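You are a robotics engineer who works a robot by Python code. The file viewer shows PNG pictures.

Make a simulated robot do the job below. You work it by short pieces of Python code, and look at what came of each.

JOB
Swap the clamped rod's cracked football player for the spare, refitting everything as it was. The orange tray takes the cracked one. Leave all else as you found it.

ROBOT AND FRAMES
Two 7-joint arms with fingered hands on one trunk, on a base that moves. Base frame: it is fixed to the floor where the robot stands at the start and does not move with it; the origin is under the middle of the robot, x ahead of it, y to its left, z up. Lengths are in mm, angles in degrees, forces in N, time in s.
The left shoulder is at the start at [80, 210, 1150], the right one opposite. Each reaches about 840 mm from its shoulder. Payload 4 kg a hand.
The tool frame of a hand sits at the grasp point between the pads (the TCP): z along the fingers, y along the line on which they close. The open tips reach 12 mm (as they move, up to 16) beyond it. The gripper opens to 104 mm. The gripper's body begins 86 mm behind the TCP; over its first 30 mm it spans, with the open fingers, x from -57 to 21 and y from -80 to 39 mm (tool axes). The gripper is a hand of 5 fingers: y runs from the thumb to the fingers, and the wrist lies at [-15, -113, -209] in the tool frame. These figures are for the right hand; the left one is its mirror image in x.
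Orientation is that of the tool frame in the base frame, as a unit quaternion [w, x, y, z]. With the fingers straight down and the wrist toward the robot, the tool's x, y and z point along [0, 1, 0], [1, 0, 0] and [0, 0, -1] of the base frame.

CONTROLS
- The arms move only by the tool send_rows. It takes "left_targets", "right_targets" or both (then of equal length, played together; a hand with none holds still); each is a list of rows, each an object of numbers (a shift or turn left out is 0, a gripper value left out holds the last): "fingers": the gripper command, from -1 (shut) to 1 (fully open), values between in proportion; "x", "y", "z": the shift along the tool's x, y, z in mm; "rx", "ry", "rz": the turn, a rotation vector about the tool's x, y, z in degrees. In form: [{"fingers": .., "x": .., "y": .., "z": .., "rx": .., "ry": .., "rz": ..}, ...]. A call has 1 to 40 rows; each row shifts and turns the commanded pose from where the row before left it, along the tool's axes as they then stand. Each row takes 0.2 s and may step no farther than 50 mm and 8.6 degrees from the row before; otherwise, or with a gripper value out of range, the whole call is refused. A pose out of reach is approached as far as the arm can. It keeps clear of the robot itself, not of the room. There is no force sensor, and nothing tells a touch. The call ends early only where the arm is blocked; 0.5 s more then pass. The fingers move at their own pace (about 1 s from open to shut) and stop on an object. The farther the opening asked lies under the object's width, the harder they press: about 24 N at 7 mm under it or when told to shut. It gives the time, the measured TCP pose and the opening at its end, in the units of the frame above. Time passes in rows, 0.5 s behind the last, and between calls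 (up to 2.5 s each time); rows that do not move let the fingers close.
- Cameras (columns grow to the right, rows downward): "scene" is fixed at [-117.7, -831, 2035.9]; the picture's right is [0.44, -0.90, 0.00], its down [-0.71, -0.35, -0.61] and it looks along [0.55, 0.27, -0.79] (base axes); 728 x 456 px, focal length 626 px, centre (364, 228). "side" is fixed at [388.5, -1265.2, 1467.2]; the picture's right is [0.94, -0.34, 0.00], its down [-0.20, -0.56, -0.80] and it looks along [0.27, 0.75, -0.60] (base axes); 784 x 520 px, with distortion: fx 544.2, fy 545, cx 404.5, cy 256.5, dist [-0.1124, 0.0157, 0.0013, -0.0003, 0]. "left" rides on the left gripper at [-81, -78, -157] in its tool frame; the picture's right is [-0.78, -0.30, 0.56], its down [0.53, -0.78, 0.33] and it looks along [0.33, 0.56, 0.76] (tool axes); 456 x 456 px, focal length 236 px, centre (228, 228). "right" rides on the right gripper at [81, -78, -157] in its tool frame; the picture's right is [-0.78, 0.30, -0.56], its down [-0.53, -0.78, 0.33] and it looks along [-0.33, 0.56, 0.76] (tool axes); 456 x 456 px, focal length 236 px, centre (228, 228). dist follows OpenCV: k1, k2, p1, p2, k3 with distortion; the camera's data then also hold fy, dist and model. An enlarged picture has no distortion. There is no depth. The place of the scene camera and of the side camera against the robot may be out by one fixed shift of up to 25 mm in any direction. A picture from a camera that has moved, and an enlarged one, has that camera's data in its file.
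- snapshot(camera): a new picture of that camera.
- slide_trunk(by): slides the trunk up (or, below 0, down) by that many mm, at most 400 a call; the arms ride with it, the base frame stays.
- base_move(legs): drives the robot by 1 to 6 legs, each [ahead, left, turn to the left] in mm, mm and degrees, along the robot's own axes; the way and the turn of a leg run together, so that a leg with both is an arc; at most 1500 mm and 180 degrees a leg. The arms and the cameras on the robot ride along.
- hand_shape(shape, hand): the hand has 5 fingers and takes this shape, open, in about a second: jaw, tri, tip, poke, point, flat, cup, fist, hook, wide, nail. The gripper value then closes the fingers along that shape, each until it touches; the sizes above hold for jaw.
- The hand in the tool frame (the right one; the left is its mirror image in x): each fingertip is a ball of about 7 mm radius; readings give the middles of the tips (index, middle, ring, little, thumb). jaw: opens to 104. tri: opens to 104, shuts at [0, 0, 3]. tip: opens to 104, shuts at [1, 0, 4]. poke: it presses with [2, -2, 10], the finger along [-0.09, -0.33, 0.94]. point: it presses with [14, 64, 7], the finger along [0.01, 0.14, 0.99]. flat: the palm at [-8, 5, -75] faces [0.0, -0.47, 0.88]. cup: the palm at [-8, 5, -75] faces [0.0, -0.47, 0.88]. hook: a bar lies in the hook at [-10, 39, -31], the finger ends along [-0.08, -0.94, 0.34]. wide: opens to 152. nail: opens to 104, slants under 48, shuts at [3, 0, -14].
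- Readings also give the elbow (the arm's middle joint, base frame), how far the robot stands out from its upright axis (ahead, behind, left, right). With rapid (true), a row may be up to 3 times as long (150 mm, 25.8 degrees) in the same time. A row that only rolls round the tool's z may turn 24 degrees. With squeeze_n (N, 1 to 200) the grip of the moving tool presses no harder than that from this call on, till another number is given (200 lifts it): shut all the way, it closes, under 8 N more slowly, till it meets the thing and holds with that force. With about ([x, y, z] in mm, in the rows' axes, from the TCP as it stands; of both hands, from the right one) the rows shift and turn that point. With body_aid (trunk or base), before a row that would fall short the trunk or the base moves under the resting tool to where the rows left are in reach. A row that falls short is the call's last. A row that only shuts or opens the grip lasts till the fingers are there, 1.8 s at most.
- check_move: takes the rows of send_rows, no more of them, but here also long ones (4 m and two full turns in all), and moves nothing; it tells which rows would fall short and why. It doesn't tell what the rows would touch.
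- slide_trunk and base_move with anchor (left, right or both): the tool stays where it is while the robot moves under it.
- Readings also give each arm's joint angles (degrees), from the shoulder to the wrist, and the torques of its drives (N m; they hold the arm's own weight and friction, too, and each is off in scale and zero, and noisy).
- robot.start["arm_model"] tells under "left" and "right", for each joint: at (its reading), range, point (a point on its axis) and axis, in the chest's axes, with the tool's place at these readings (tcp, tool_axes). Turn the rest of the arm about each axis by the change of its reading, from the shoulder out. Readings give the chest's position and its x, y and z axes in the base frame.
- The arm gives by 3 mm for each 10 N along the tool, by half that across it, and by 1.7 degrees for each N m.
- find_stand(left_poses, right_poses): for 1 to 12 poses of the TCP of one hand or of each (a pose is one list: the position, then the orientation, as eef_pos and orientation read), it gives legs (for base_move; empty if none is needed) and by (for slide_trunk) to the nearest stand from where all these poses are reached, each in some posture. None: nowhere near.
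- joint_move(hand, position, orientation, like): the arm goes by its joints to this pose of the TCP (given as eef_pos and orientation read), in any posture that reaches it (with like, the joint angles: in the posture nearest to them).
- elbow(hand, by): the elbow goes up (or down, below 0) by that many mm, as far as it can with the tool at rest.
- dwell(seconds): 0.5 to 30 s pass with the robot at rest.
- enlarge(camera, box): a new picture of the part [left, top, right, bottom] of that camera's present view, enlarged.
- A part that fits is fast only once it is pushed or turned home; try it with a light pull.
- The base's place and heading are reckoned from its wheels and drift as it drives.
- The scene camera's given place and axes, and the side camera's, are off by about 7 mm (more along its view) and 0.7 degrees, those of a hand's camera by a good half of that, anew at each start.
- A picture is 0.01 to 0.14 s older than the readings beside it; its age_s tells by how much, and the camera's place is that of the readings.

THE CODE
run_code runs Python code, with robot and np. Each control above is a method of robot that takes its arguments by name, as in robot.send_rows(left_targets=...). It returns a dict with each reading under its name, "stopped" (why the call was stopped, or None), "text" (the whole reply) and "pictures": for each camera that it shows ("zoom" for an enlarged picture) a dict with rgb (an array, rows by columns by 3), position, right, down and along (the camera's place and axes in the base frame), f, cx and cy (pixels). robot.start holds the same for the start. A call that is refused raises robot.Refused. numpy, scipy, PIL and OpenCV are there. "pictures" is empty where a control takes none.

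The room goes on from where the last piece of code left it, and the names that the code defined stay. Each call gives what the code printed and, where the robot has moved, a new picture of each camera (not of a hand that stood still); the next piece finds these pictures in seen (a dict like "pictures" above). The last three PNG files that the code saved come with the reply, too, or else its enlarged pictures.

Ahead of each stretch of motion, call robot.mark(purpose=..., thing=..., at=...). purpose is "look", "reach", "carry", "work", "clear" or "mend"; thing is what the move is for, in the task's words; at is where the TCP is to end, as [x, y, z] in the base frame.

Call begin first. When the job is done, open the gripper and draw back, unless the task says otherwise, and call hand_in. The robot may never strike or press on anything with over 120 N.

Request:
begin()

```text
The code runs in /workdir/runs/start0.
t: 0.0
left_eef_pos: [492.0, -73.2, 1003.1]
left_orientation: [-0.001, 0.707, 0.707, 0.0]
left_gripper_width: 103.5
left_shape: jaw
left_fingertips: [[-5.7, 57.9, 2.9], [10.1, 59.3, 4.1], [27.7, 60.1, 0.1], [42.9, 57.3, -19.1], [-0.5, -59.1, 2.2]]
left_joint angles: [-36.7, 55.2, -7.4, 88.1, -19.5, -113.2, 30.0]
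left_joint torques: [0.59, 12.95, 0.14, 3.56, -0.42, 0.7, -0.01]
left_elbow: [273.4, 71.1, 961.2]
right_eef_pos: [310.0, -450.7, 1034.6]
right_orientation: [-0.001, 0.707, 0.707, 0.0]
right_gripper_width: 103.7
right_shape: jaw
right_fingertips: [[5.8, 57.8, 3.3], [-11.0, 58.4, 4.4], [-27.6, 59.1, 0.0], [-42.9, 57.5, -18.9], [0.5, -59.4, 2.5]]
right_joint angles: [92.3, 57.9, -30.4, 113.8, 73.7, -115.3, -6.1]
right_joint torques: [0.21, 8.96, 2.29, 2.5, 0.13, 0.67, -0.25]
right_elbow: [59.9, -450.4, 977.4]
trunk travel left (down, up): [-525.0, 315.0]
robot x, y, heading: [0.8, -1.6, -0.1]
stands out: [568.0, 270.0, 298.0, 524.0]
chest position: [1.8, -1.7, 1150.9]
chest axes: [[1.0, 0.0, -0.0019], [0.0, 1.0, 0.0018], [0.0019, -0.0018, 1.0]]
at 0 s; pictures: scene, right, left, side
```

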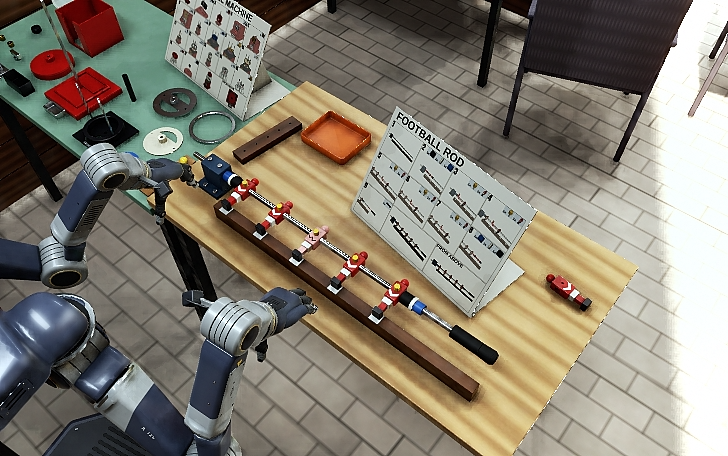

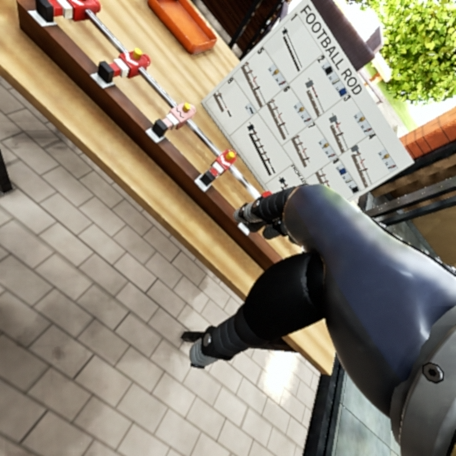

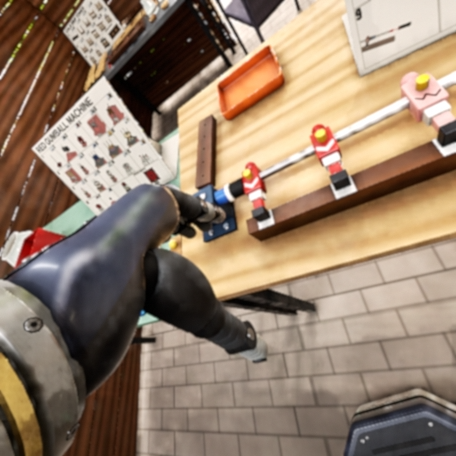

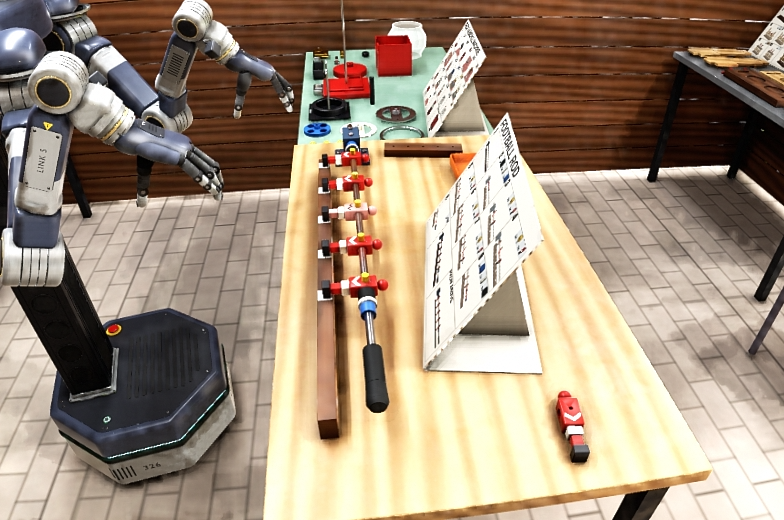

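```python
from PIL import Image
import os
def sv(p,name):
    Image.fromarray(np.array(p['rgb']).astype(np.uint8)).save(name)
def zoom(cam,box,name):
    r=robot.enlarge(camera=cam,box=box)
    p=r['pictures']['zoom']; sv(p,name); print(p['rgb'].shape); return p
print(robot.start.keys())
for k,p in robot.start['pictures'].items():
    print(k,{a:b for a,b in p.items() if a!='rgb'})
print(robot.start['arm_model'])
z1=zoom('scene',[345,95,545,325],'z1.png')
z2=zoom('scene',[180,130,340,260],'z2.png')
z3=zoom('scene',[330,240,510,400],'z3.png')
```

```text
dict_keys(['stopped', 'text', 't', 'left_eef_pos', 'left_orientation', 'left_gripper_width', 'left_shape', 'left_fingertips', 'left_joint angles', 'left_joint torques', 'left_elbow', 'right_eef_pos', 'right_orientation', 'right_gripper_width', 'right_shape', 'right_fingertips', 'right_joint angles', 'right_joint torques', 'right_elbow', 'trunk travel left (down, up)', 'robot x, y, heading', 'stands out', 'chest position', 'chest axes', 'pictures', 'arm_model'])
scene {'position': array([-117.7, -831. , 2035.9]), 'right': array([ 0.4449, -0.8956,  0.    ]), 'down': array([-0.7077, -0.3516, -0.6128]), 'along': array([ 0.5488,  0.2726, -0.7903]), 'f': 626.4, 'cx': 364.0, 'cy': 228.0, 'age_s': 0.019}
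right {'position': array([ 233.2, -370.8, 1190.3]), 'right': array([ 0.2977, -0.777 ,  0.5545]), 'down': array([-0.7771, -0.5347, -0.332 ]), 'along': array([ 0.5546, -0.3321, -0.7631]), 'f': 235.8, 'cx': 228.0, 'cy': 228.0, 'age_s': 0.021}
left {'position': array([ 415.4, -155.4, 1159.6]), 'right': array([-0.2964, -0.7763, -0.5564]), 'down': array([-0.777 ,  0.5347, -0.3321]), 'along': array([ 0.5553,  0.3339, -0.7617]), 'f': 235.8, 'cx': 228.0, 'cy': 228.0, 'age_s': 0.038}
side {'position': array([  388.5, -1265.2,  1467.2]), 'right': array([ 0.9418, -0.3363,  0.    ]), 'down': array([-0.2017, -0.5647, -0.8003]), 'along': array([ 0.2691,  0.7537, -0.5996]), 'f': 544.2, 'cx': 404.5, 'cy': 256.5, 'fy': 545.0, 'dist': array([-0.1124,  0.0157,  0.0013, -0.0003,  0.    ]), 'model': 'radial', 'age_s': 0.023}
{'left': {'at': [-36.72, 55.24, -7.45, 88.05, -19.55, -113.24, 29.96], 'range': [[-107.0, 107.0], [-66.0, 124.0], [-147.0, 147.0], [2.0, 147.0], [-164.0, 164.0], [-115.0, 115.0], [-172.0, 172.0]], 'point': [[77.7, 212.2, 69.9], [77.8, 212.1, -0.1], [137.2, 167.8, -51.3], [268.2, 73.2, -186.8], [293.3, 38.9, -98.5], [374.2, -54.3, 64.0], [416.5, -54.5, 8.2]], 'axis': [[-0.0019, 0.0018, 1.0], [-0.5979, -0.8016, 0.0003], [-0.6596, 0.4923, 0.5679], [-0.6519, -0.7508, -0.1064], [-0.3963, 0.4569, -0.7964], [-0.398, -0.8671, -0.2994], [-0.6039, 0.0019, 0.7971]], 'slides': [False, False, False, False, False, False, False], 'tcp': [488.2, -69.8, -144.9], 'tool_axes': [[-0.0001, 1.0, -0.0025], [1.0, 0.0001, 0.0026], [0.0026, -0.0025, -1.0]]}, 'right': {'at': [92.28, 57.9, -30.41, 113.76, 73.72, -115.3, -6.11], 'range': [[-107.0, 107.0], [-66.0, 124.0], [-147.0, 147.0], [2.0, 147.0], [-164.0, 164.0], [-115.0, 115.0], [-172.0, 172.0]], 'point': [[77.7, -207.8, 70.6], [77.8, -207.9, 0.6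], [74.9, -284.2, -47.1], [58.3, -452.6, -173.0], [99.0, -442.4, -84.4], [192.4, -461.7, 95.9], [234.7, -461.8, 40.2]], 'axis': [[0.0019, -0.0018, -1.0], [-0.9992, 0.0397, -0.002], [-0.0326, -0.8474, -0.5299], [-0.8733, -0.2337, 0.4275], [0.4581, -0.0949, 0.8838], [-0.0854, -0.9944, -0.0625], [0.6042, -0.0018, -0.7969]], 'slides': [False, False, False, False, False, False, False], 'tcp': [306.5, -447.2, -113.0], 'tool_axes': [[0.0006, 1.0, -0.0019], [1.0, -0.0005, 0.0029], [0.0029, -0.0019, -1.0]]}}
(456, 728, 3)
(456, 728, 3)
(456, 728, 3)
at 0 s; pictures: z1.png, z2.png, z3.png
```

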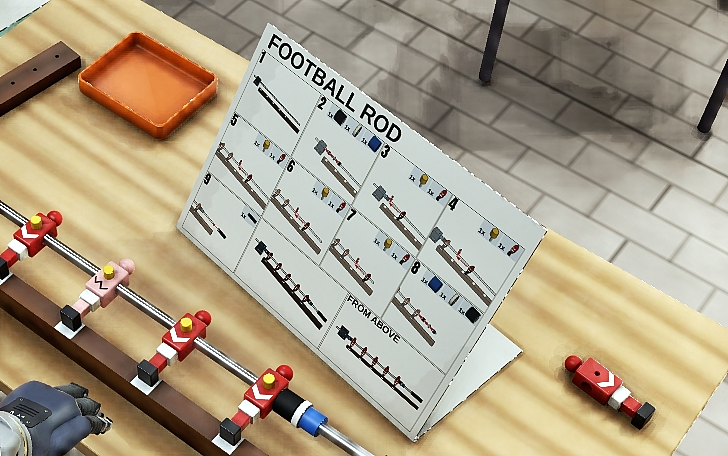

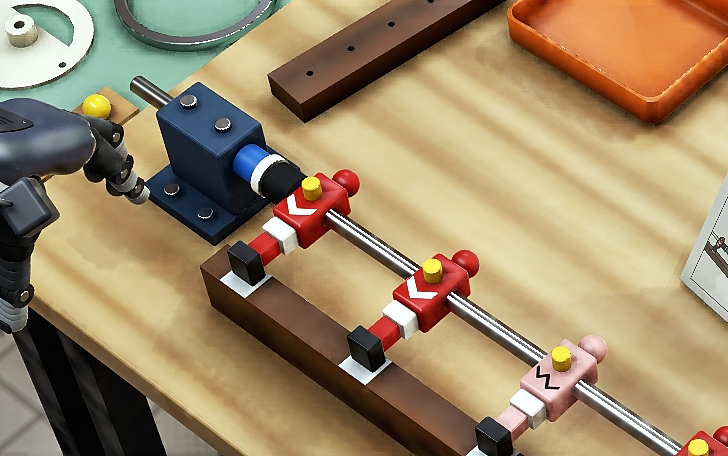

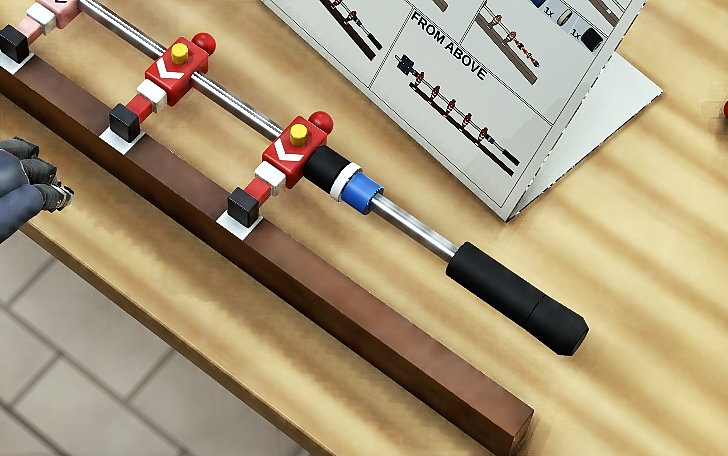

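```python
z1=zoom('scene',[370,115,490,190],'z1.png')
z2=zoom('scene',[420,160,540,235],'z2.png')
z3=zoom('scene',[350,165,470,240],'z3.png')
```

```text
(456, 728, 3)
(456, 728, 3)
(456, 728, 3)
at 0 s; pictures: z1.png, z2.png, z3.png
```

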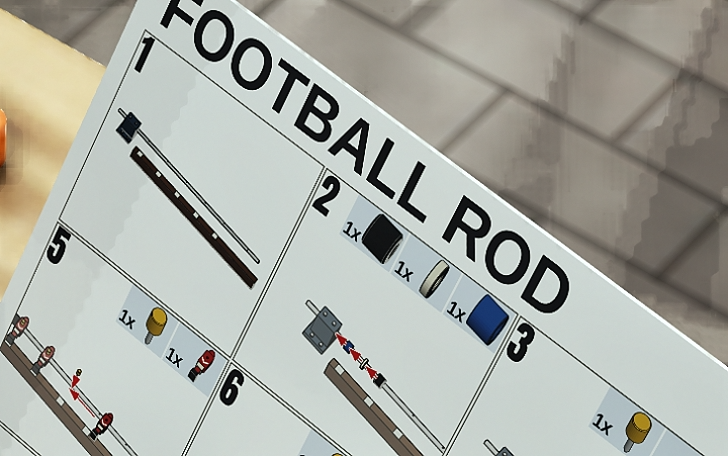

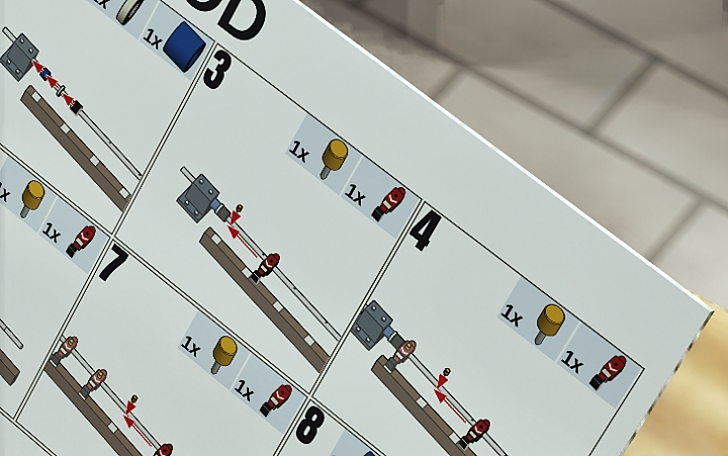

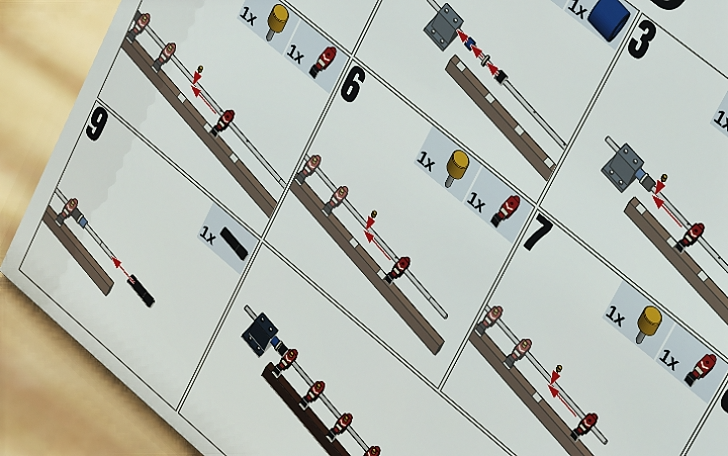

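```python
z1=zoom('scene',[390,210,510,285],'z1.png')
z2=zoom('side',[300,240,420,420],'z2.png')
z3=zoom('side',[300,115,470,230],'z3.png')
```

```text
(456, 728, 3)
(521, 784, 3)
(521, 784, 3)
at 0 s; pictures: z1.png, z2.png, z3.png
```

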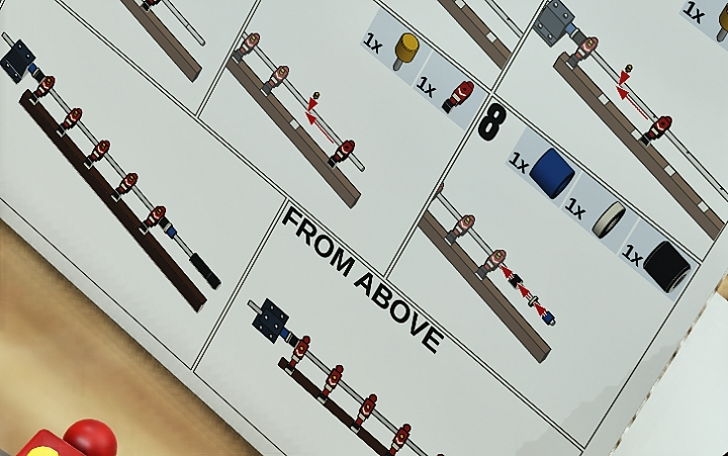

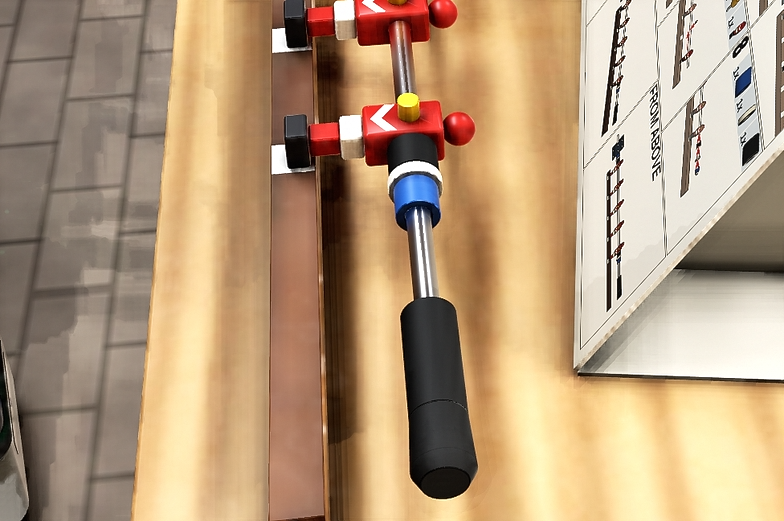

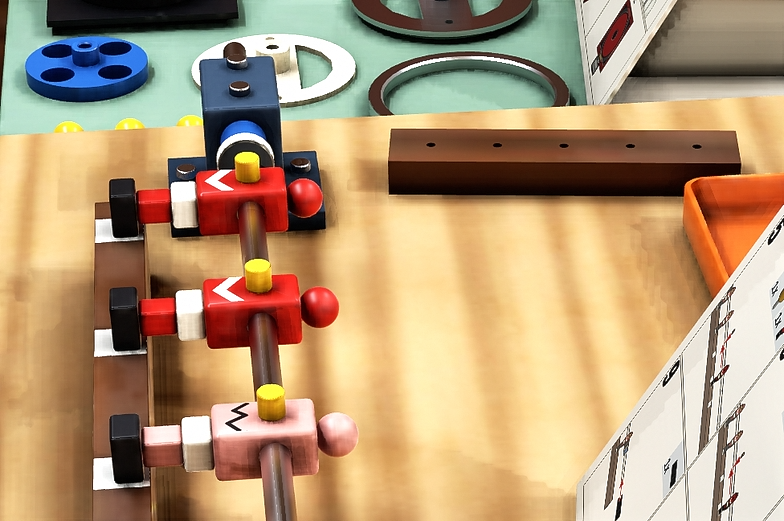

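```python
z1=zoom('scene',[510,255,630,330],'z1.png')
z2=zoom('side',[510,380,640,470],'z2.png')
z3=zoom('left',[180,100,456,260],'z3.png')
print({a:b for a,b in z1.items() if a!='rgb'})
print({a:b for a,b in z2.items() if a!='rgb'})
print({a:b for a,b in z3.items() if a!='rgb'})
```

```text
(456, 728, 3)
(521, 784, 3)
(456, 456, 3)
{'position': array([-117.7, -831. , 2035.9]), 'right': array([ 0.4449, -0.8956,  0.    ]), 'down': array([-0.7077, -0.3516, -0.6128]), 'along': array([ 0.5488,  0.2726, -0.7903]), 'f': 3800.3, 'cx': -885.7, 'cy': -163.3, 'age_s': 0.019}
{'position': array([  388.5, -1265.2,  1467.2]), 'right': array([ 0.9418, -0.3363,  0.    ]), 'down': array([-0.2017, -0.5647, -0.8003]), 'along': array([ 0.2691,  0.7537, -0.5996]), 'f': 2919.1, 'cx': -550.9, 'cy': -667.5, 'age_s': 0.023}
{'position': array([ 415.4, -155.4, 1159.6]), 'right': array([-0.2964, -0.7763, -0.5564]), 'down': array([-0.777 ,  0.5347, -0.3321]), 'along': array([ 0.5553,  0.3339, -0.7617]), 'f': 389.5, 'cx': 79.3, 'cy': 307.3, 'age_s': 0.038}
at 0 s; pictures: z1.png, z2.png, z3.png
```

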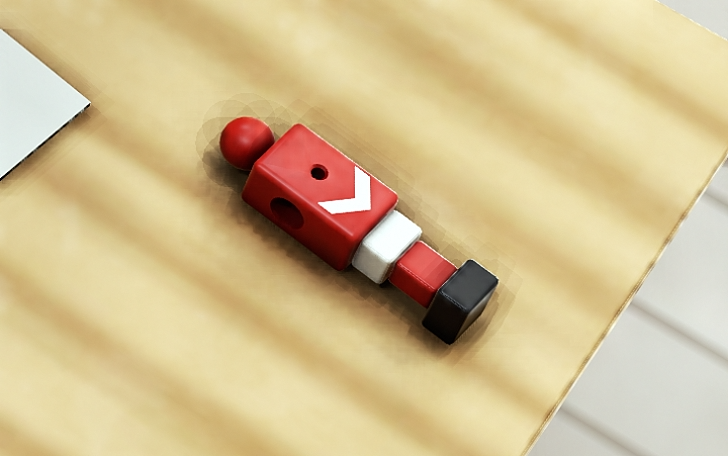

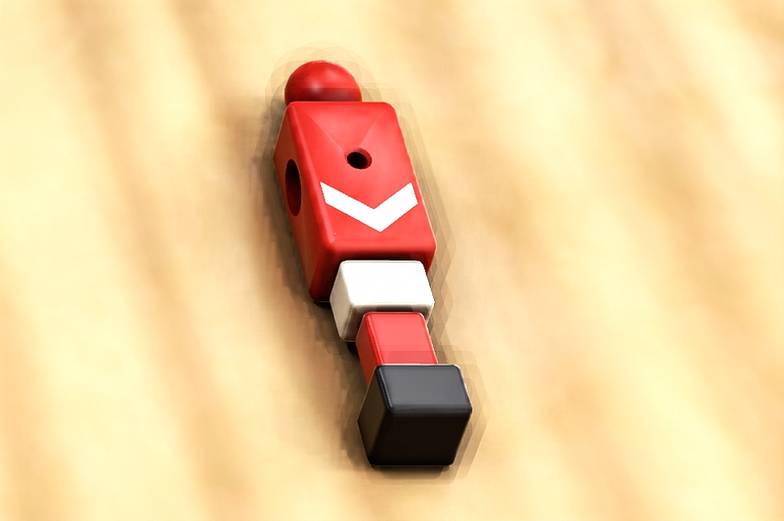

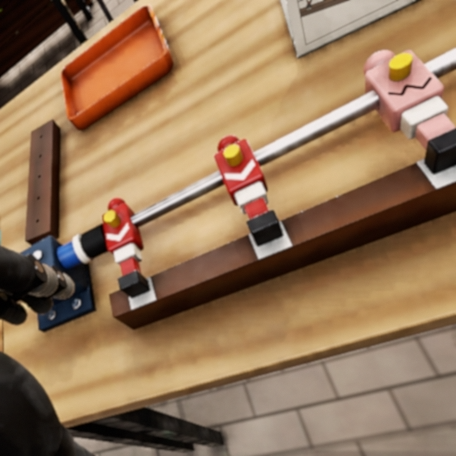

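```python
import cv2
from scipy.spatial.transform import Rotation as Rot
from scipy.optimize import least_squares
def zq(cam,box):
    return robot.enlarge(camera=cam,box=[int(b) for b in box])['pictures']['zoom']
def ray(p,u,v):
    fy=p.get('fy',p['f'])
    x=(u-p['cx'])/p['f']; y=(v-p['cy'])/fy
    if 'dist' in p:
        K=np.array([[p['f'],0,p['cx']],[0,fy,p['cy']],[0,0,1]])
        x,y=cv2.undistortPoints(np.array([[[u,v]]],float),K,np.array(p['dist']))[0,0]
    d=np.array(p['right'])*x+np.array(p['down'])*y+np.array(p['along'])
    return np.array(p['position'],float),d/np.linalg.norm(d)
def proj(p,X):
    d=np.array(X,float)-p['position']
    z=d@p['along']; x=d@p['right']/z; y=d@p['down']/z
    if 'dist' in p:
        k1,k2,p1,p2,k3=p['dist']; r2=x*x+y*y
        s=1+k1*r2+k2*r2*r2+k3*r2**3
        x,y=x*s+2*p1*x*y+p2*(r2+2*x*x), y*s+p1*(r2+2*y*y)+2*p2*x*y
    return np.array([p['cx']+p['f']*x,p['cy']+p.get('fy',p['f'])*y]).T
def tri(rays):
    A=np.zeros((3,3));b=np.zeros(3)
    for o,d in rays:
        M=np.eye(3)-np.outer(d,d);A+=M;b+=M@o
    X=np.linalg.solve(A,b)
    return X,[float(np.linalg.norm(np.cross(X-o,d))) for o,d in rays]
def onz(p,u,v,z):
    o,d=ray(p,u,v); return o+d*(z-o[2])/d[2]
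np.set_printoptions(precision=1,suppress=True,linewidth=160)
S0=robot.start['pictures']
pins_px={'scene':[(245,183),(279,205),(320,234),(358,257),(397,286)],'side':[(353,151),(355,174),(358,202),(361,235),(366,276)],
 'left':[(247,174),(320,133),(423,80),None,None],'right':[None,(137,51),(187,106),(231,156),None]}
for i in range(5):
    print(i,tri([ray(S0[c],*pins_px[c][i]) for c in ['scene','side']]),tri([ray(S0[c],*pins_px[c][i]) for c in pins_px if pins_px[c][i]]))
Z={}
def mosaic(ims,n,name):
    h=max(i.shape[0] for i in ims);w=max(i.shape[1] for i in ims)
    m=np.zeros((h*((len(ims)+n-1)//n),w*n,3),np.uint8)
    for k,i in enumerate(ims): m[(k//n)*h:(k//n)*h+i.shape[0],(k%n)*w:(k%n)*w+i.shape[1]]=i
    Image.fromarray(m).save(name)
for c in pins_px:
    for i in range(5):
        if pins_px[c][i] is None: continue
        u,v=pins_px[c][i]
        H,W=S0[c]['rgb'].shape[:2]
        w,h=W/12,H/12
        l=min(max(u-w,0),W-2*w);t=min(max(v-h,0),H-2*h)
        Z[c,i]=zq(c,[l,t,l+2*w,t+2*h])
mosaic([Z[k]['rgb'] for k in Z if k[0] in('left','right')],3,'a.png')
```

```text
0 (array([ 668.5, -117.1,  898. ]), [0.5968792881549905, 0.5968792881547729]) (array([ 673.7, -105.6,  891.1]), [6.374950151403371, 2.2927991147870874, 4.9975143455542685])
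1 (array([ 643.8, -228.1,  898.1]), [0.6997869885776917, 0.6997869885776423]) (array([ 650. , -218.6,  891.8]), [5.228095556509871, 4.323476418359826, 5.864791917676579, 2.0888181760156135])
2 (array([ 612.1, -357.4,  903.4]), [2.8087843091313123, 2.8087843091313887]) (array([ 625.8, -336.8,  886.6]), [13.780734019418123, 7.6169472833246585, 9.148513900526048, 4.314335735290839])
3 (array([ 590.5, -464.2,  901.3]), [0.976284984700127, 0.976284984699931]) (array([ 594.7, -456. ,  893. ]), [5.581286409638532, 3.013899820653609, 3.939978644685147])
4 (array([ 567.6, -570.2,  890.5]), [0.10317167895475769, 0.10317167895509537]) (array([ 567.6, -570.2,  890.5]), [0.10317167895475769, 0.10317167895509537])
at 0 s; pictures: a.png
```

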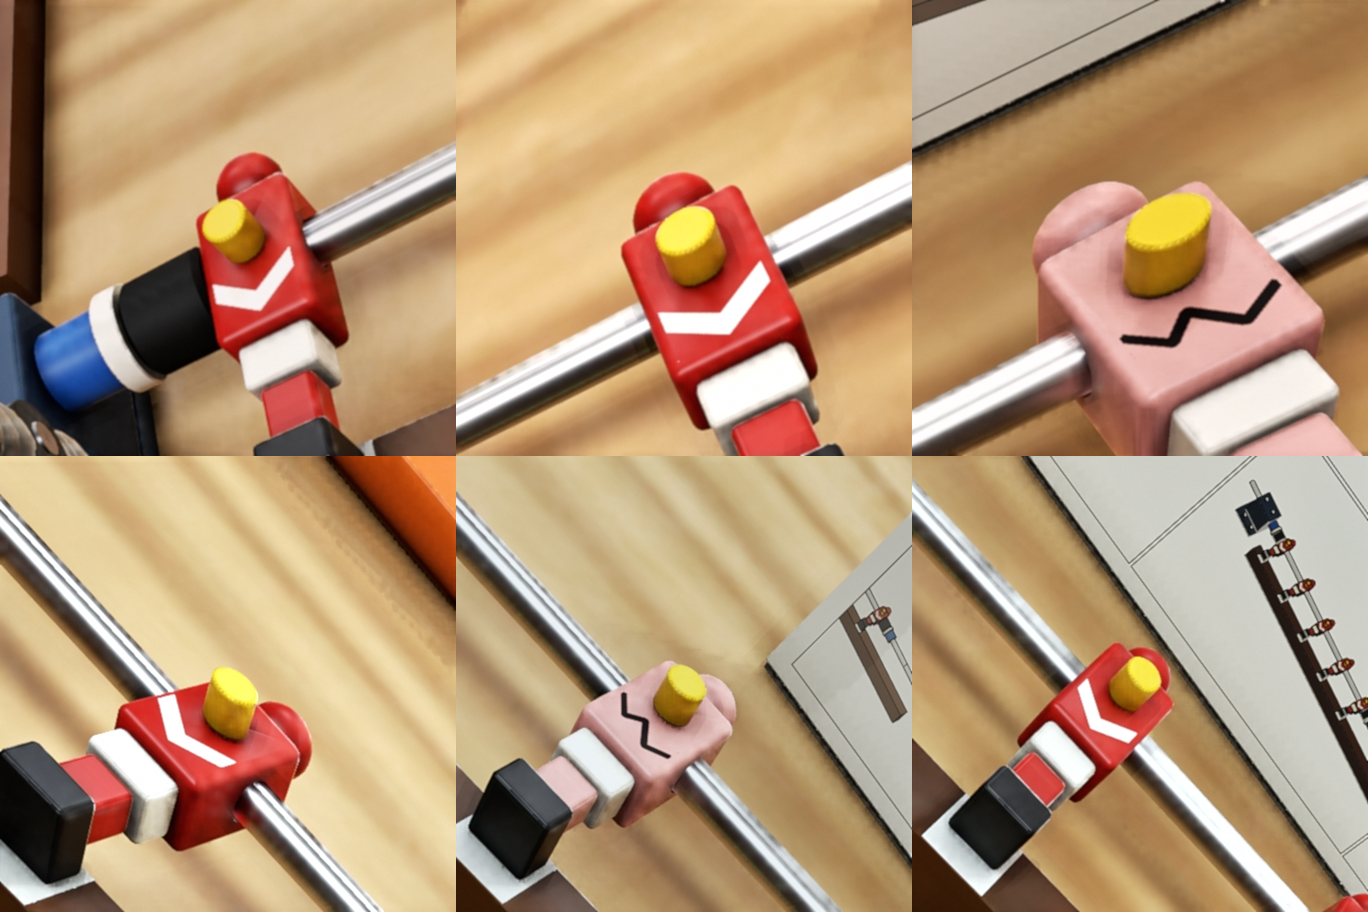

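```python
def ymask(rgb):
    hsv=cv2.cvtColor(np.ascontiguousarray(rgb).astype(np.uint8),cv2.COLOR_RGB2HSV)
    r,g,b=[rgb[...,k].astype(float) for k in range(3)]
    return ((hsv[...,0]>=19)&(hsv[...,0]<=35)&(hsv[...,1]>185)&(hsv[...,2]>70)).astype(np.uint8)
def blob(mask,uv,close=5):
    m=cv2.morphologyEx(mask,cv2.MORPH_OPEN,np.ones((3,3),np.uint8))
    m=cv2.morphologyEx(m,cv2.MORPH_CLOSE,np.ones((close,close),np.uint8))
    cs,_=cv2.findContours(m,cv2.RETR_EXTERNAL,cv2.CHAIN_APPROX_NONE)
    cs=[c for c in cs if cv2.contourArea(c)>60]
    c=min(cs,key=lambda c:np.linalg.norm(c[:,0].mean(0)-uv))
    h=cv2.convexHull(c);M=cv2.moments(h)
    return np.array([M['m10']/M['m00'],M['m01']/M['m00']])+0.5,h
ims=[]
PC={}
for (c,i),p in Z.items():
    o,d=ray(S0[c],*pins_px[c][i]); uv=proj(p,o+d*500)
    ctr,h=blob(ymask(p['rgb']),uv)
    PC[c,i]=ctr
    im=p['rgb'].copy(); cv2.drawContours(im,[h],-1,(0,255,0),1)
    x,y=ctr.astype(int); im=cv2.copyMakeBorder(im,100,100,100,100,0)
    ims.append(cv2.resize(im[y+100-70:y+100+70,x+100-70:x+100+70],None,fx=2,fy=2))
mosaic(ims,5,'a.png')
mosaic([Z[k]['rgb'] for k in [('scene',0),('scene',4),('side',0),('side',4)]],2,'b.png')
for i in range(5):
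    print(i,tri([ray(Z[c,i],*PC[c,i]) for c in ['scene','side']]))
print(tri([ray(Z[c,1],*PC[c,1]) for c in ['left','right']]),tri([ray(Z[c,2],*PC[c,2]) for c in ['left','right']]))
```

```text
0 (array([ 666.2, -119.9,  898. ]), [2.882288496647329, 2.882288496647242])
1 (array([ 640.4, -232.3,  894.6]), [2.6101911702565115, 2.6101911702563743])
2 (array([ 615.4, -345.2,  891.7]), [1.8908238971752416, 1.8908238971753357])
3 (array([ 593.5, -454.1,  885.1]), [2.7694448460790655, 2.7694448460790007])
4 (array([ 567.4, -570.2,  883.2]), [1.7090920305912383, 1.709092030590941])
(array([ 664.1, -216.3,  876.3]), [0.8701505904510334, 0.8701505904510883]) (array([ 638.4, -335.1,  874.3]), [0.8622560133863768, 0.8622560133863248])
at 0 s; pictures: a.png, b.png
```

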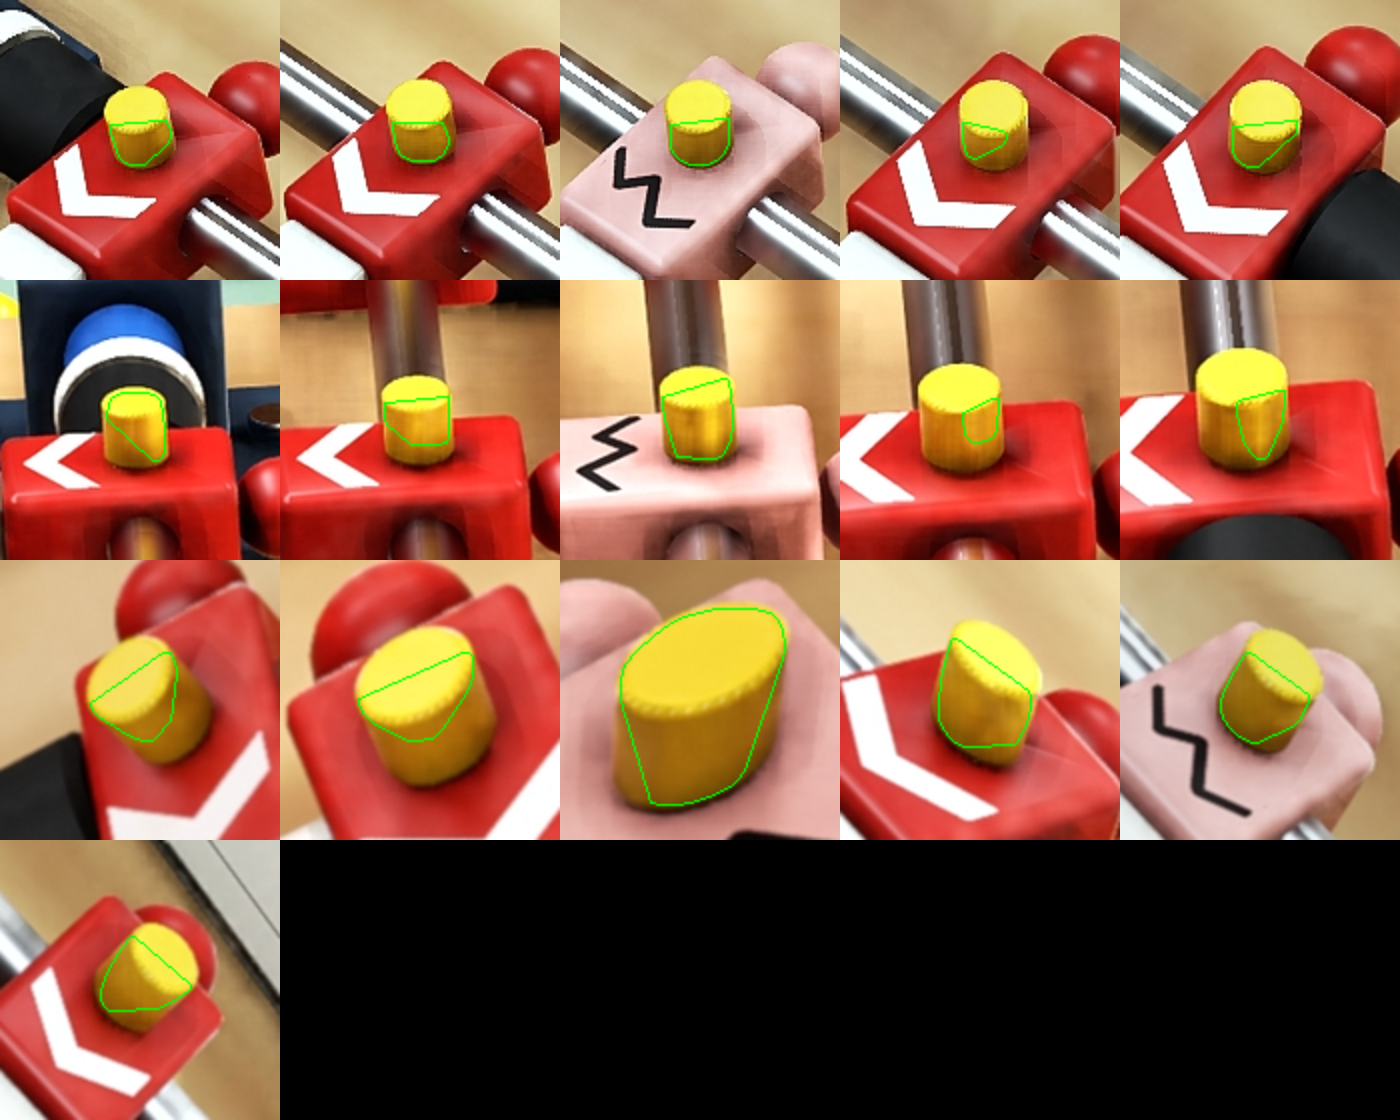

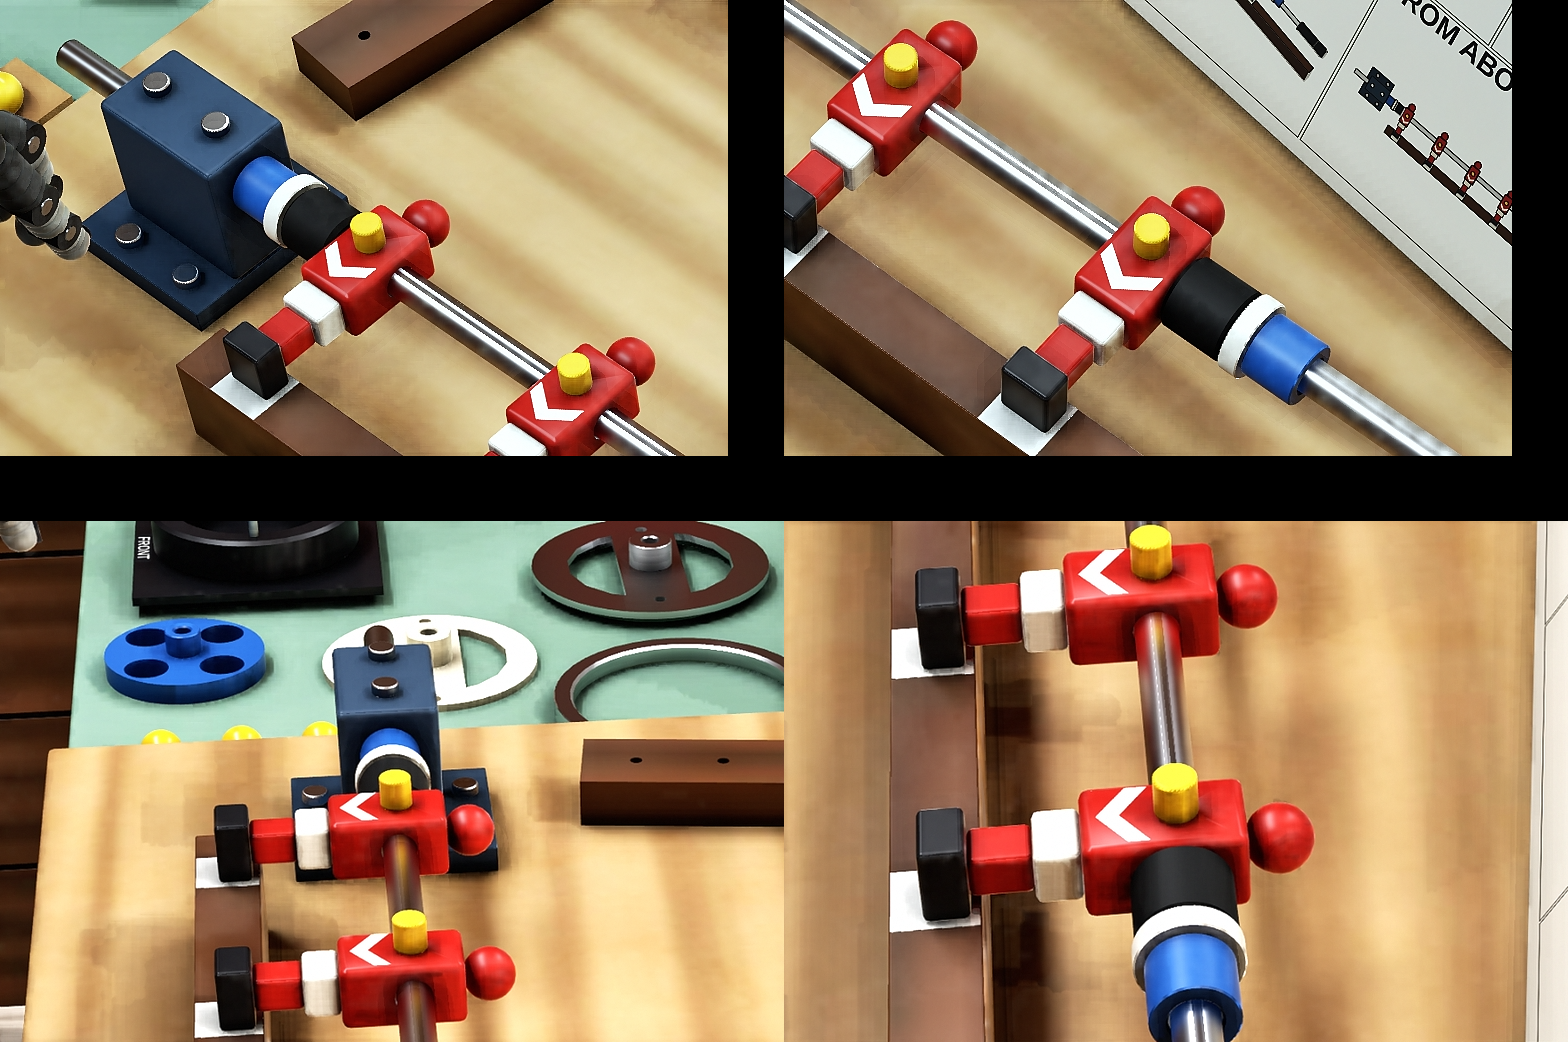

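```python
def ymask(rgb):
    r,g,b=[rgb[...,k].astype(float) for k in range(3)]
    return ((g>0.52*r)&((g-b)>0.47*r)&(r>70)&(r>=g-15)).astype(np.uint8)
ims=[]
for (c,i),p in Z.items():
    o,d=ray(S0[c],*pins_px[c][i]); uv=proj(p,o+d*500)
    ctr,h=blob(ymask(p['rgb']),uv,9)
    PC[c,i]=ctr
    im=p['rgb'].copy(); cv2.drawContours(im,[h],-1,(0,255,0),1)
    x,y=ctr.astype(int); im=cv2.copyMakeBorder(im,100,100,100,100,0)
    ims.append(cv2.resize(im[y+100-70:y+100+70,x+100-70:x+100+70],None,fx=2,fy=2))
mosaic(ims,5,'a.png')
for i in range(5):
    print(i,tri([ray(Z[c,i],*PC[c,i]) for c in ['scene','side']]))
print(tri([ray(Z[c,1],*PC[c,1]) for c in ['left','right']]),tri([ray(Z[c,2],*PC[c,2]) for c in ['left','right']]))
```

```text
0 (array([ 667.1, -118.4,  897.9]), [0.8551157178175273, 0.8551157178175172])
1 (array([ 641.7, -231.1,  895.8]), [0.6906849213033915, 0.6906849213035355])
2 (array([ 616.3, -344.1,  893.4]), [0.5194956135947373, 0.5194956135947586])
3 (array([ 591.1, -457.4,  891.2]), [0.4087950025239447, 0.40879500252406514])
4 (array([ 565.6, -571.2,  888.6]), [0.23549877204690534, 0.23549877204669906])
(array([ 662.6, -216.5,  878.1]), [1.8984365326223922, 1.8984365326222832]) (array([ 638.3, -334.8,  875.8]), [1.957701473120273, 1.9577014731201778])
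at 0 s; pictures: a.png
```

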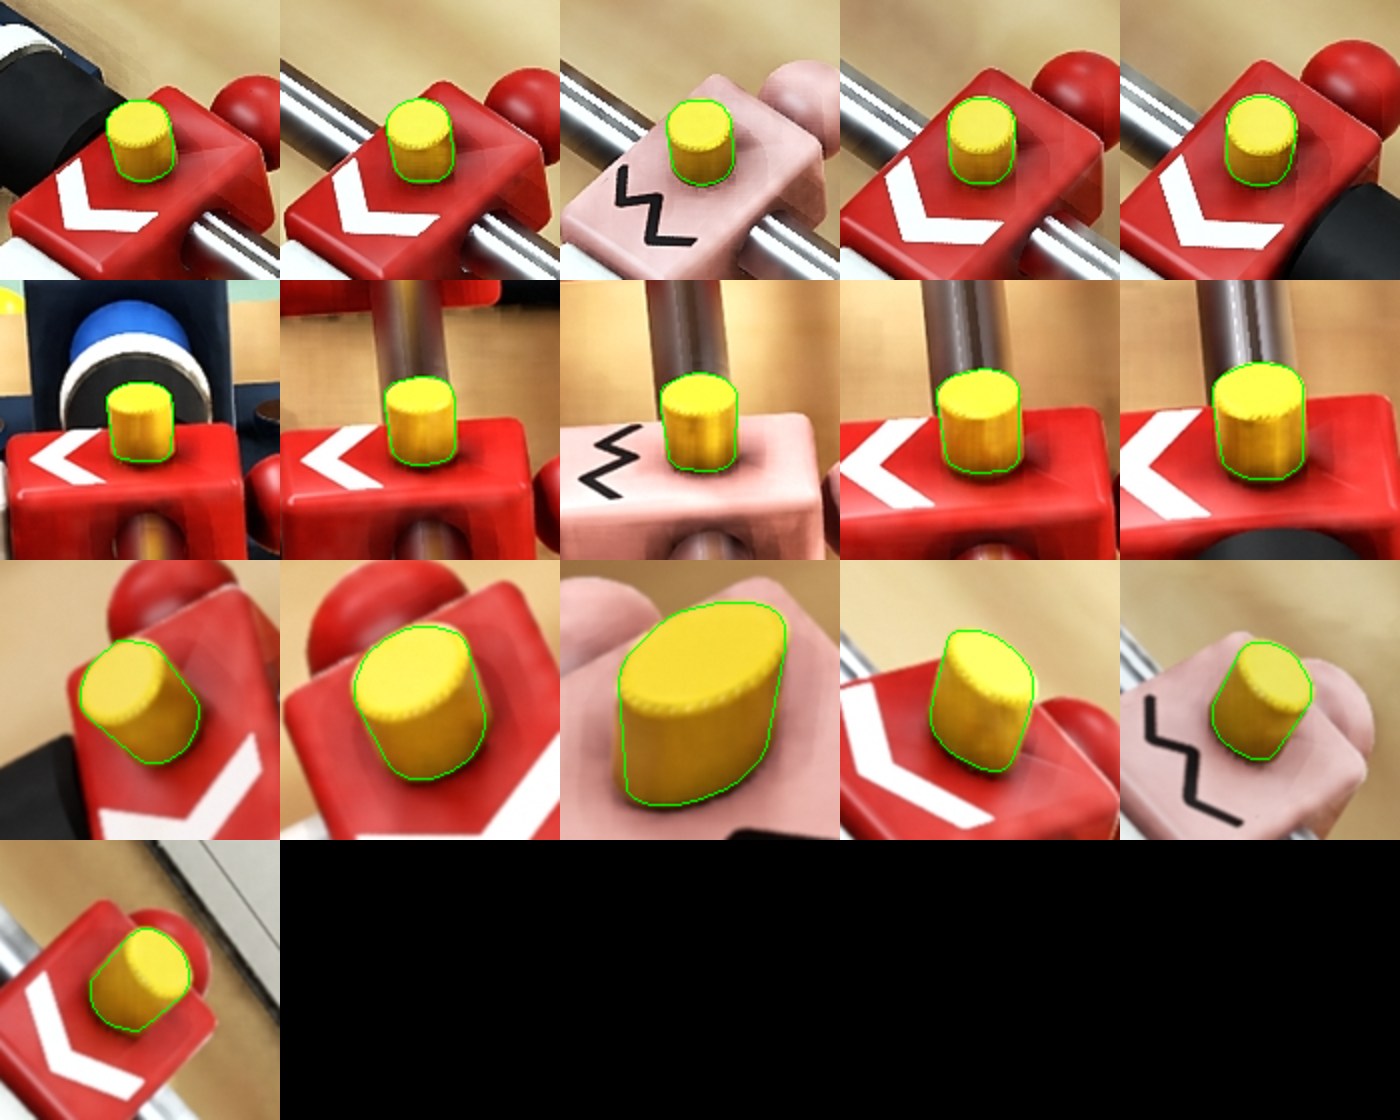

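```python
A={}
A['sc_rack']=zq('scene',[215,100,336,176])
A['si_rack']=zq('side',[365,110,495,196])
A['l_rack']=zq('left',[160,108,250,198])
A['l_tray']=zq('left',[205,35,295,125])
A['sc_tray']=zq('scene',[275,95,396,171])
A['r_tray']=zq('right',[140,0,230,90])
mosaic([A[k]['rgb'] for k in ['sc_rack','si_rack','l_rack']],2,'a.png')
mosaic([A[k]['rgb'] for k in ['sc_tray','l_tray','r_tray']],2,'b.png')
for k in A: print(k,A[k]['rgb'].shape)
```

```text
sc_rack (456, 728, 3)
si_rack (521, 784, 3)
l_rack (456, 456, 3)
l_tray (456, 456, 3)
sc_tray (456, 728, 3)
r_tray (456, 456, 3)
at 0 s; pictures: a.png, b.png
```

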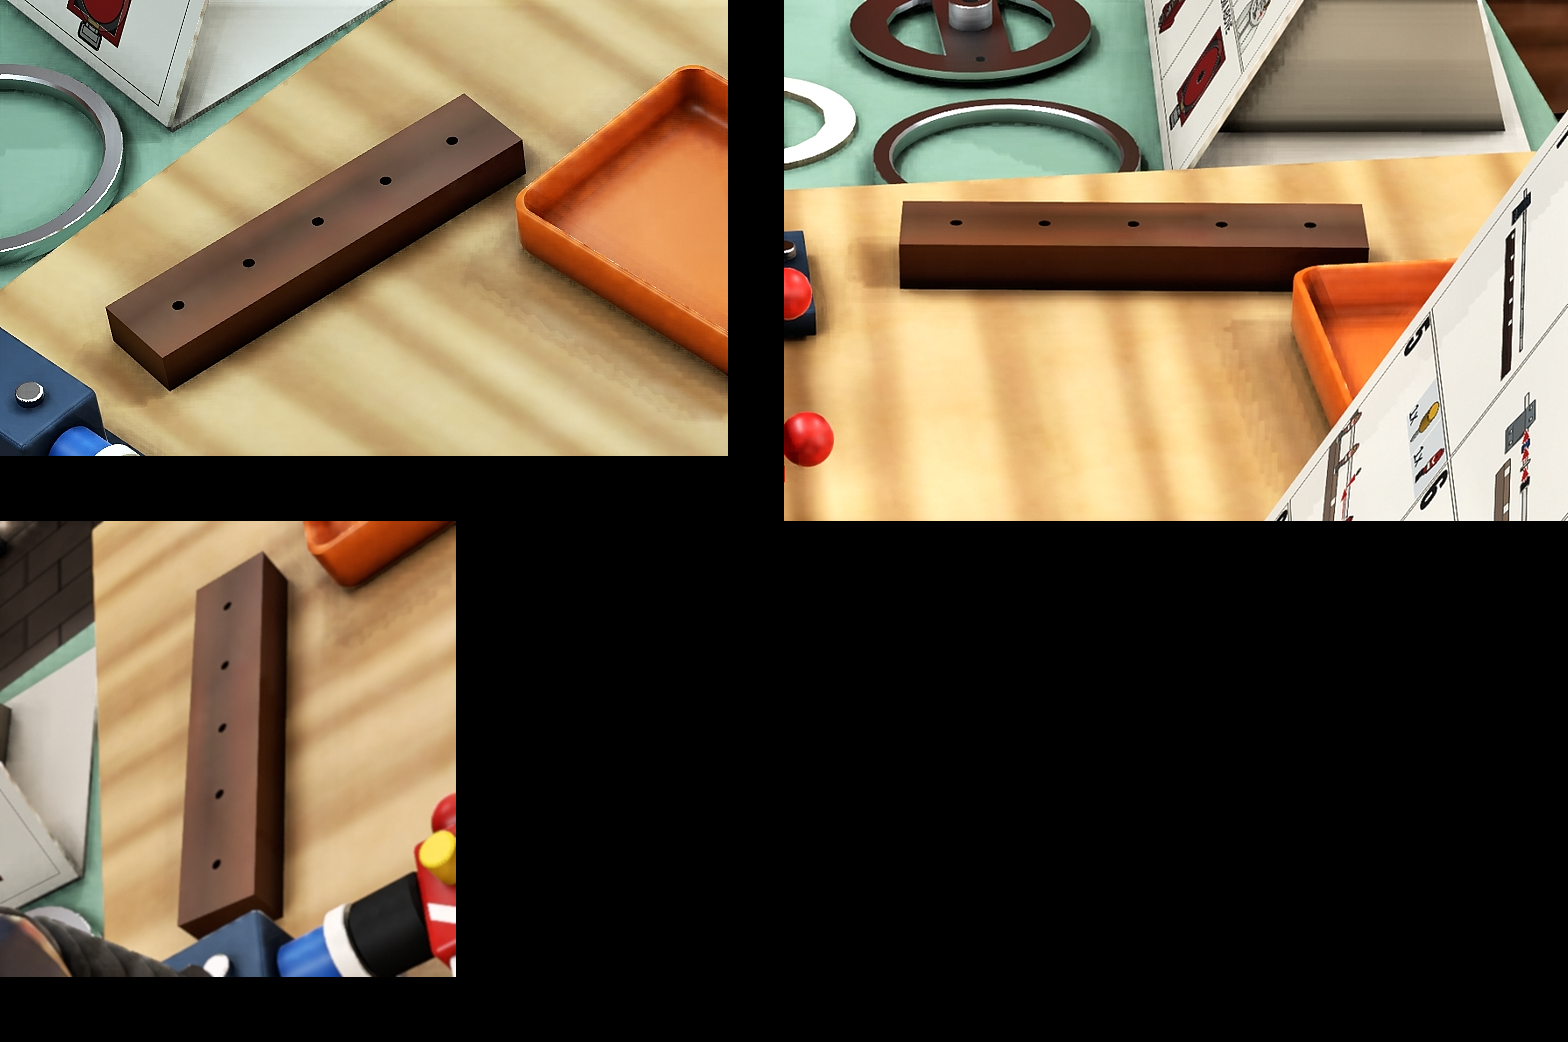

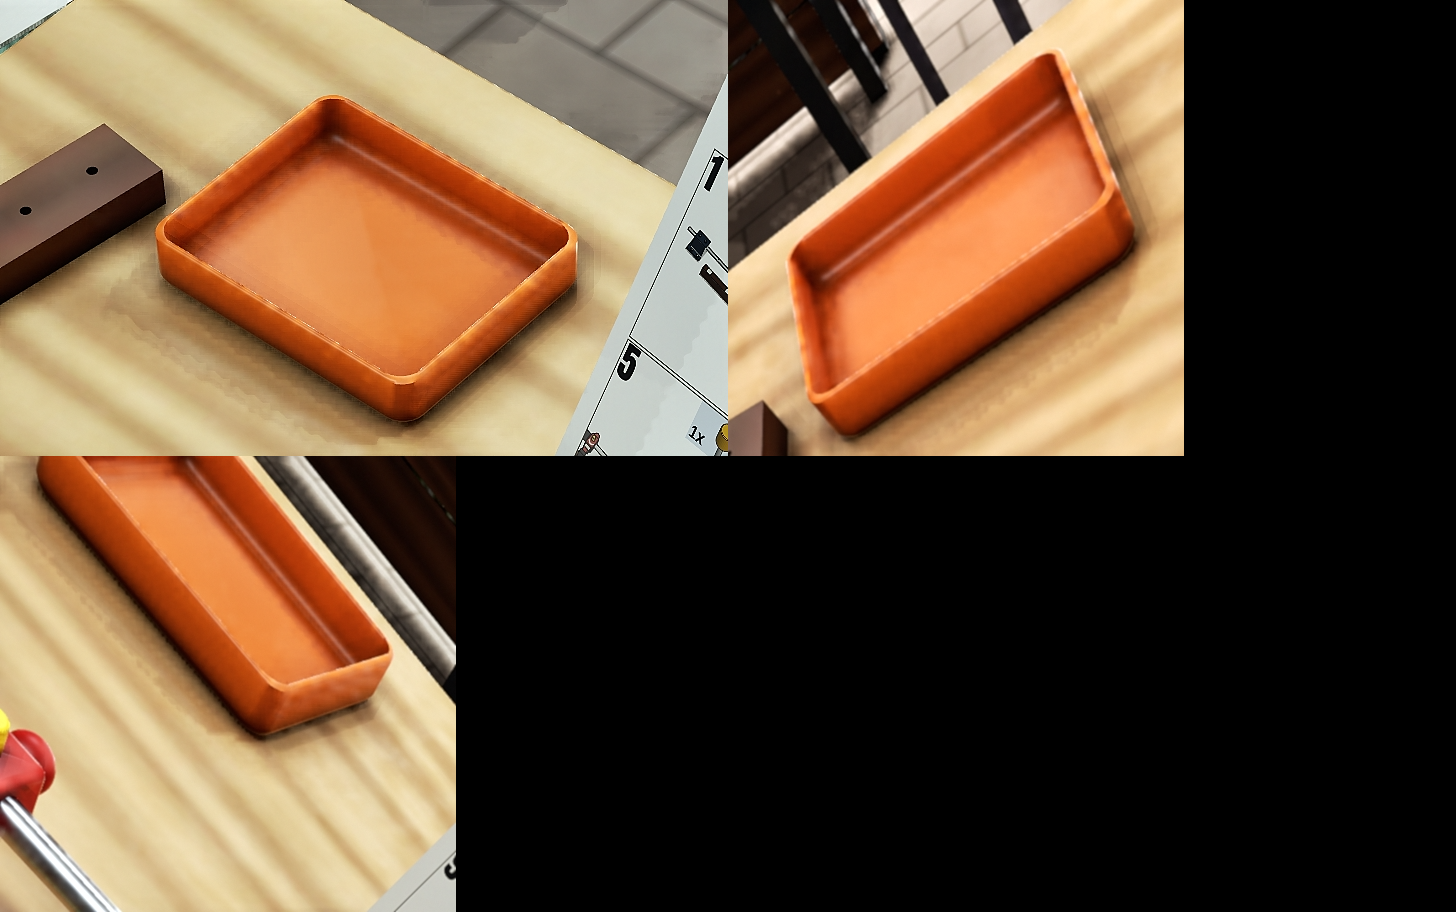

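```python
def zat(cam,u,v,k=6,base=None):
    H,W=S0[cam]['rgb'].shape[:2]
    w,h=W/k/2,H/k/2
    l=min(max(u-w,0),W-2*w);t=min(max(v-h,0),H-2*h)
    return zq(cam,[round(l),round(t),round(l+2*w),round(t+2*h)])
def crops(lst,name,n=4,half=60,sc=3):
    # lst: (label, zoom picture, uv in it)
    ims=[]
    for lab,p,uv in lst:
        x,y=int(round(uv[0])),int(round(uv[1]))
        im=cv2.copyMakeBorder(p['rgb'],400,400,400,400,0)[y+400-half:y+400+half,x+400-half:x+400+half]
        im=cv2.resize(im,None,fx=sc,fy=sc,interpolation=cv2.INTER_CUBIC)
        cv2.putText(im,lab,(3,14),0,0.5,(0,255,255),1)
        c=half*sc
        fx,fy=int(round((uv[0]-x)*sc)),int(round((uv[1]-y)*sc))
        for dx,dy in((1,0),(-1,0),(0,1),(0,-1)):
            cv2.line(im,(c+fx+4*dx,c+fy+4*dy),(c+fx+12*dx,c+fy+12*dy),(0,255,0),1)
        ims.append(im)
    mosaic(ims,n,name)
cand=[('tFR','scene',638,268),('tFR','side',711,474),('tFL','scene',306,81),('tNL','side',294,145),
('cTL','scene',396,107),('cTL','side',506,113),('cTL','right',310,0),('cTR','scene',537,211),('cTR','side',543,240),('cTR','right',414,162),
('cBL','scene',351,209),('cBL','side',425,223),('cBL','right',202,103),('cBL','left',360,76),('cBR','scene',470,317),('cBR','side',423,369),
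('cBK','scene',524,272),('cBK','side',542,373),('rail','scene',470,401),('rail','side',320,439)]
L=[]
for nm,c,u,v in cand:
    p=zat(c,u,v); o,d=ray(S0[c],u,v); uv=proj(p,o+d*500)
    L.append((nm+' '+c,p,uv))
crops(L,'a.png',5,50,3)
```

```text
at 0 s; pictures: a.png
```

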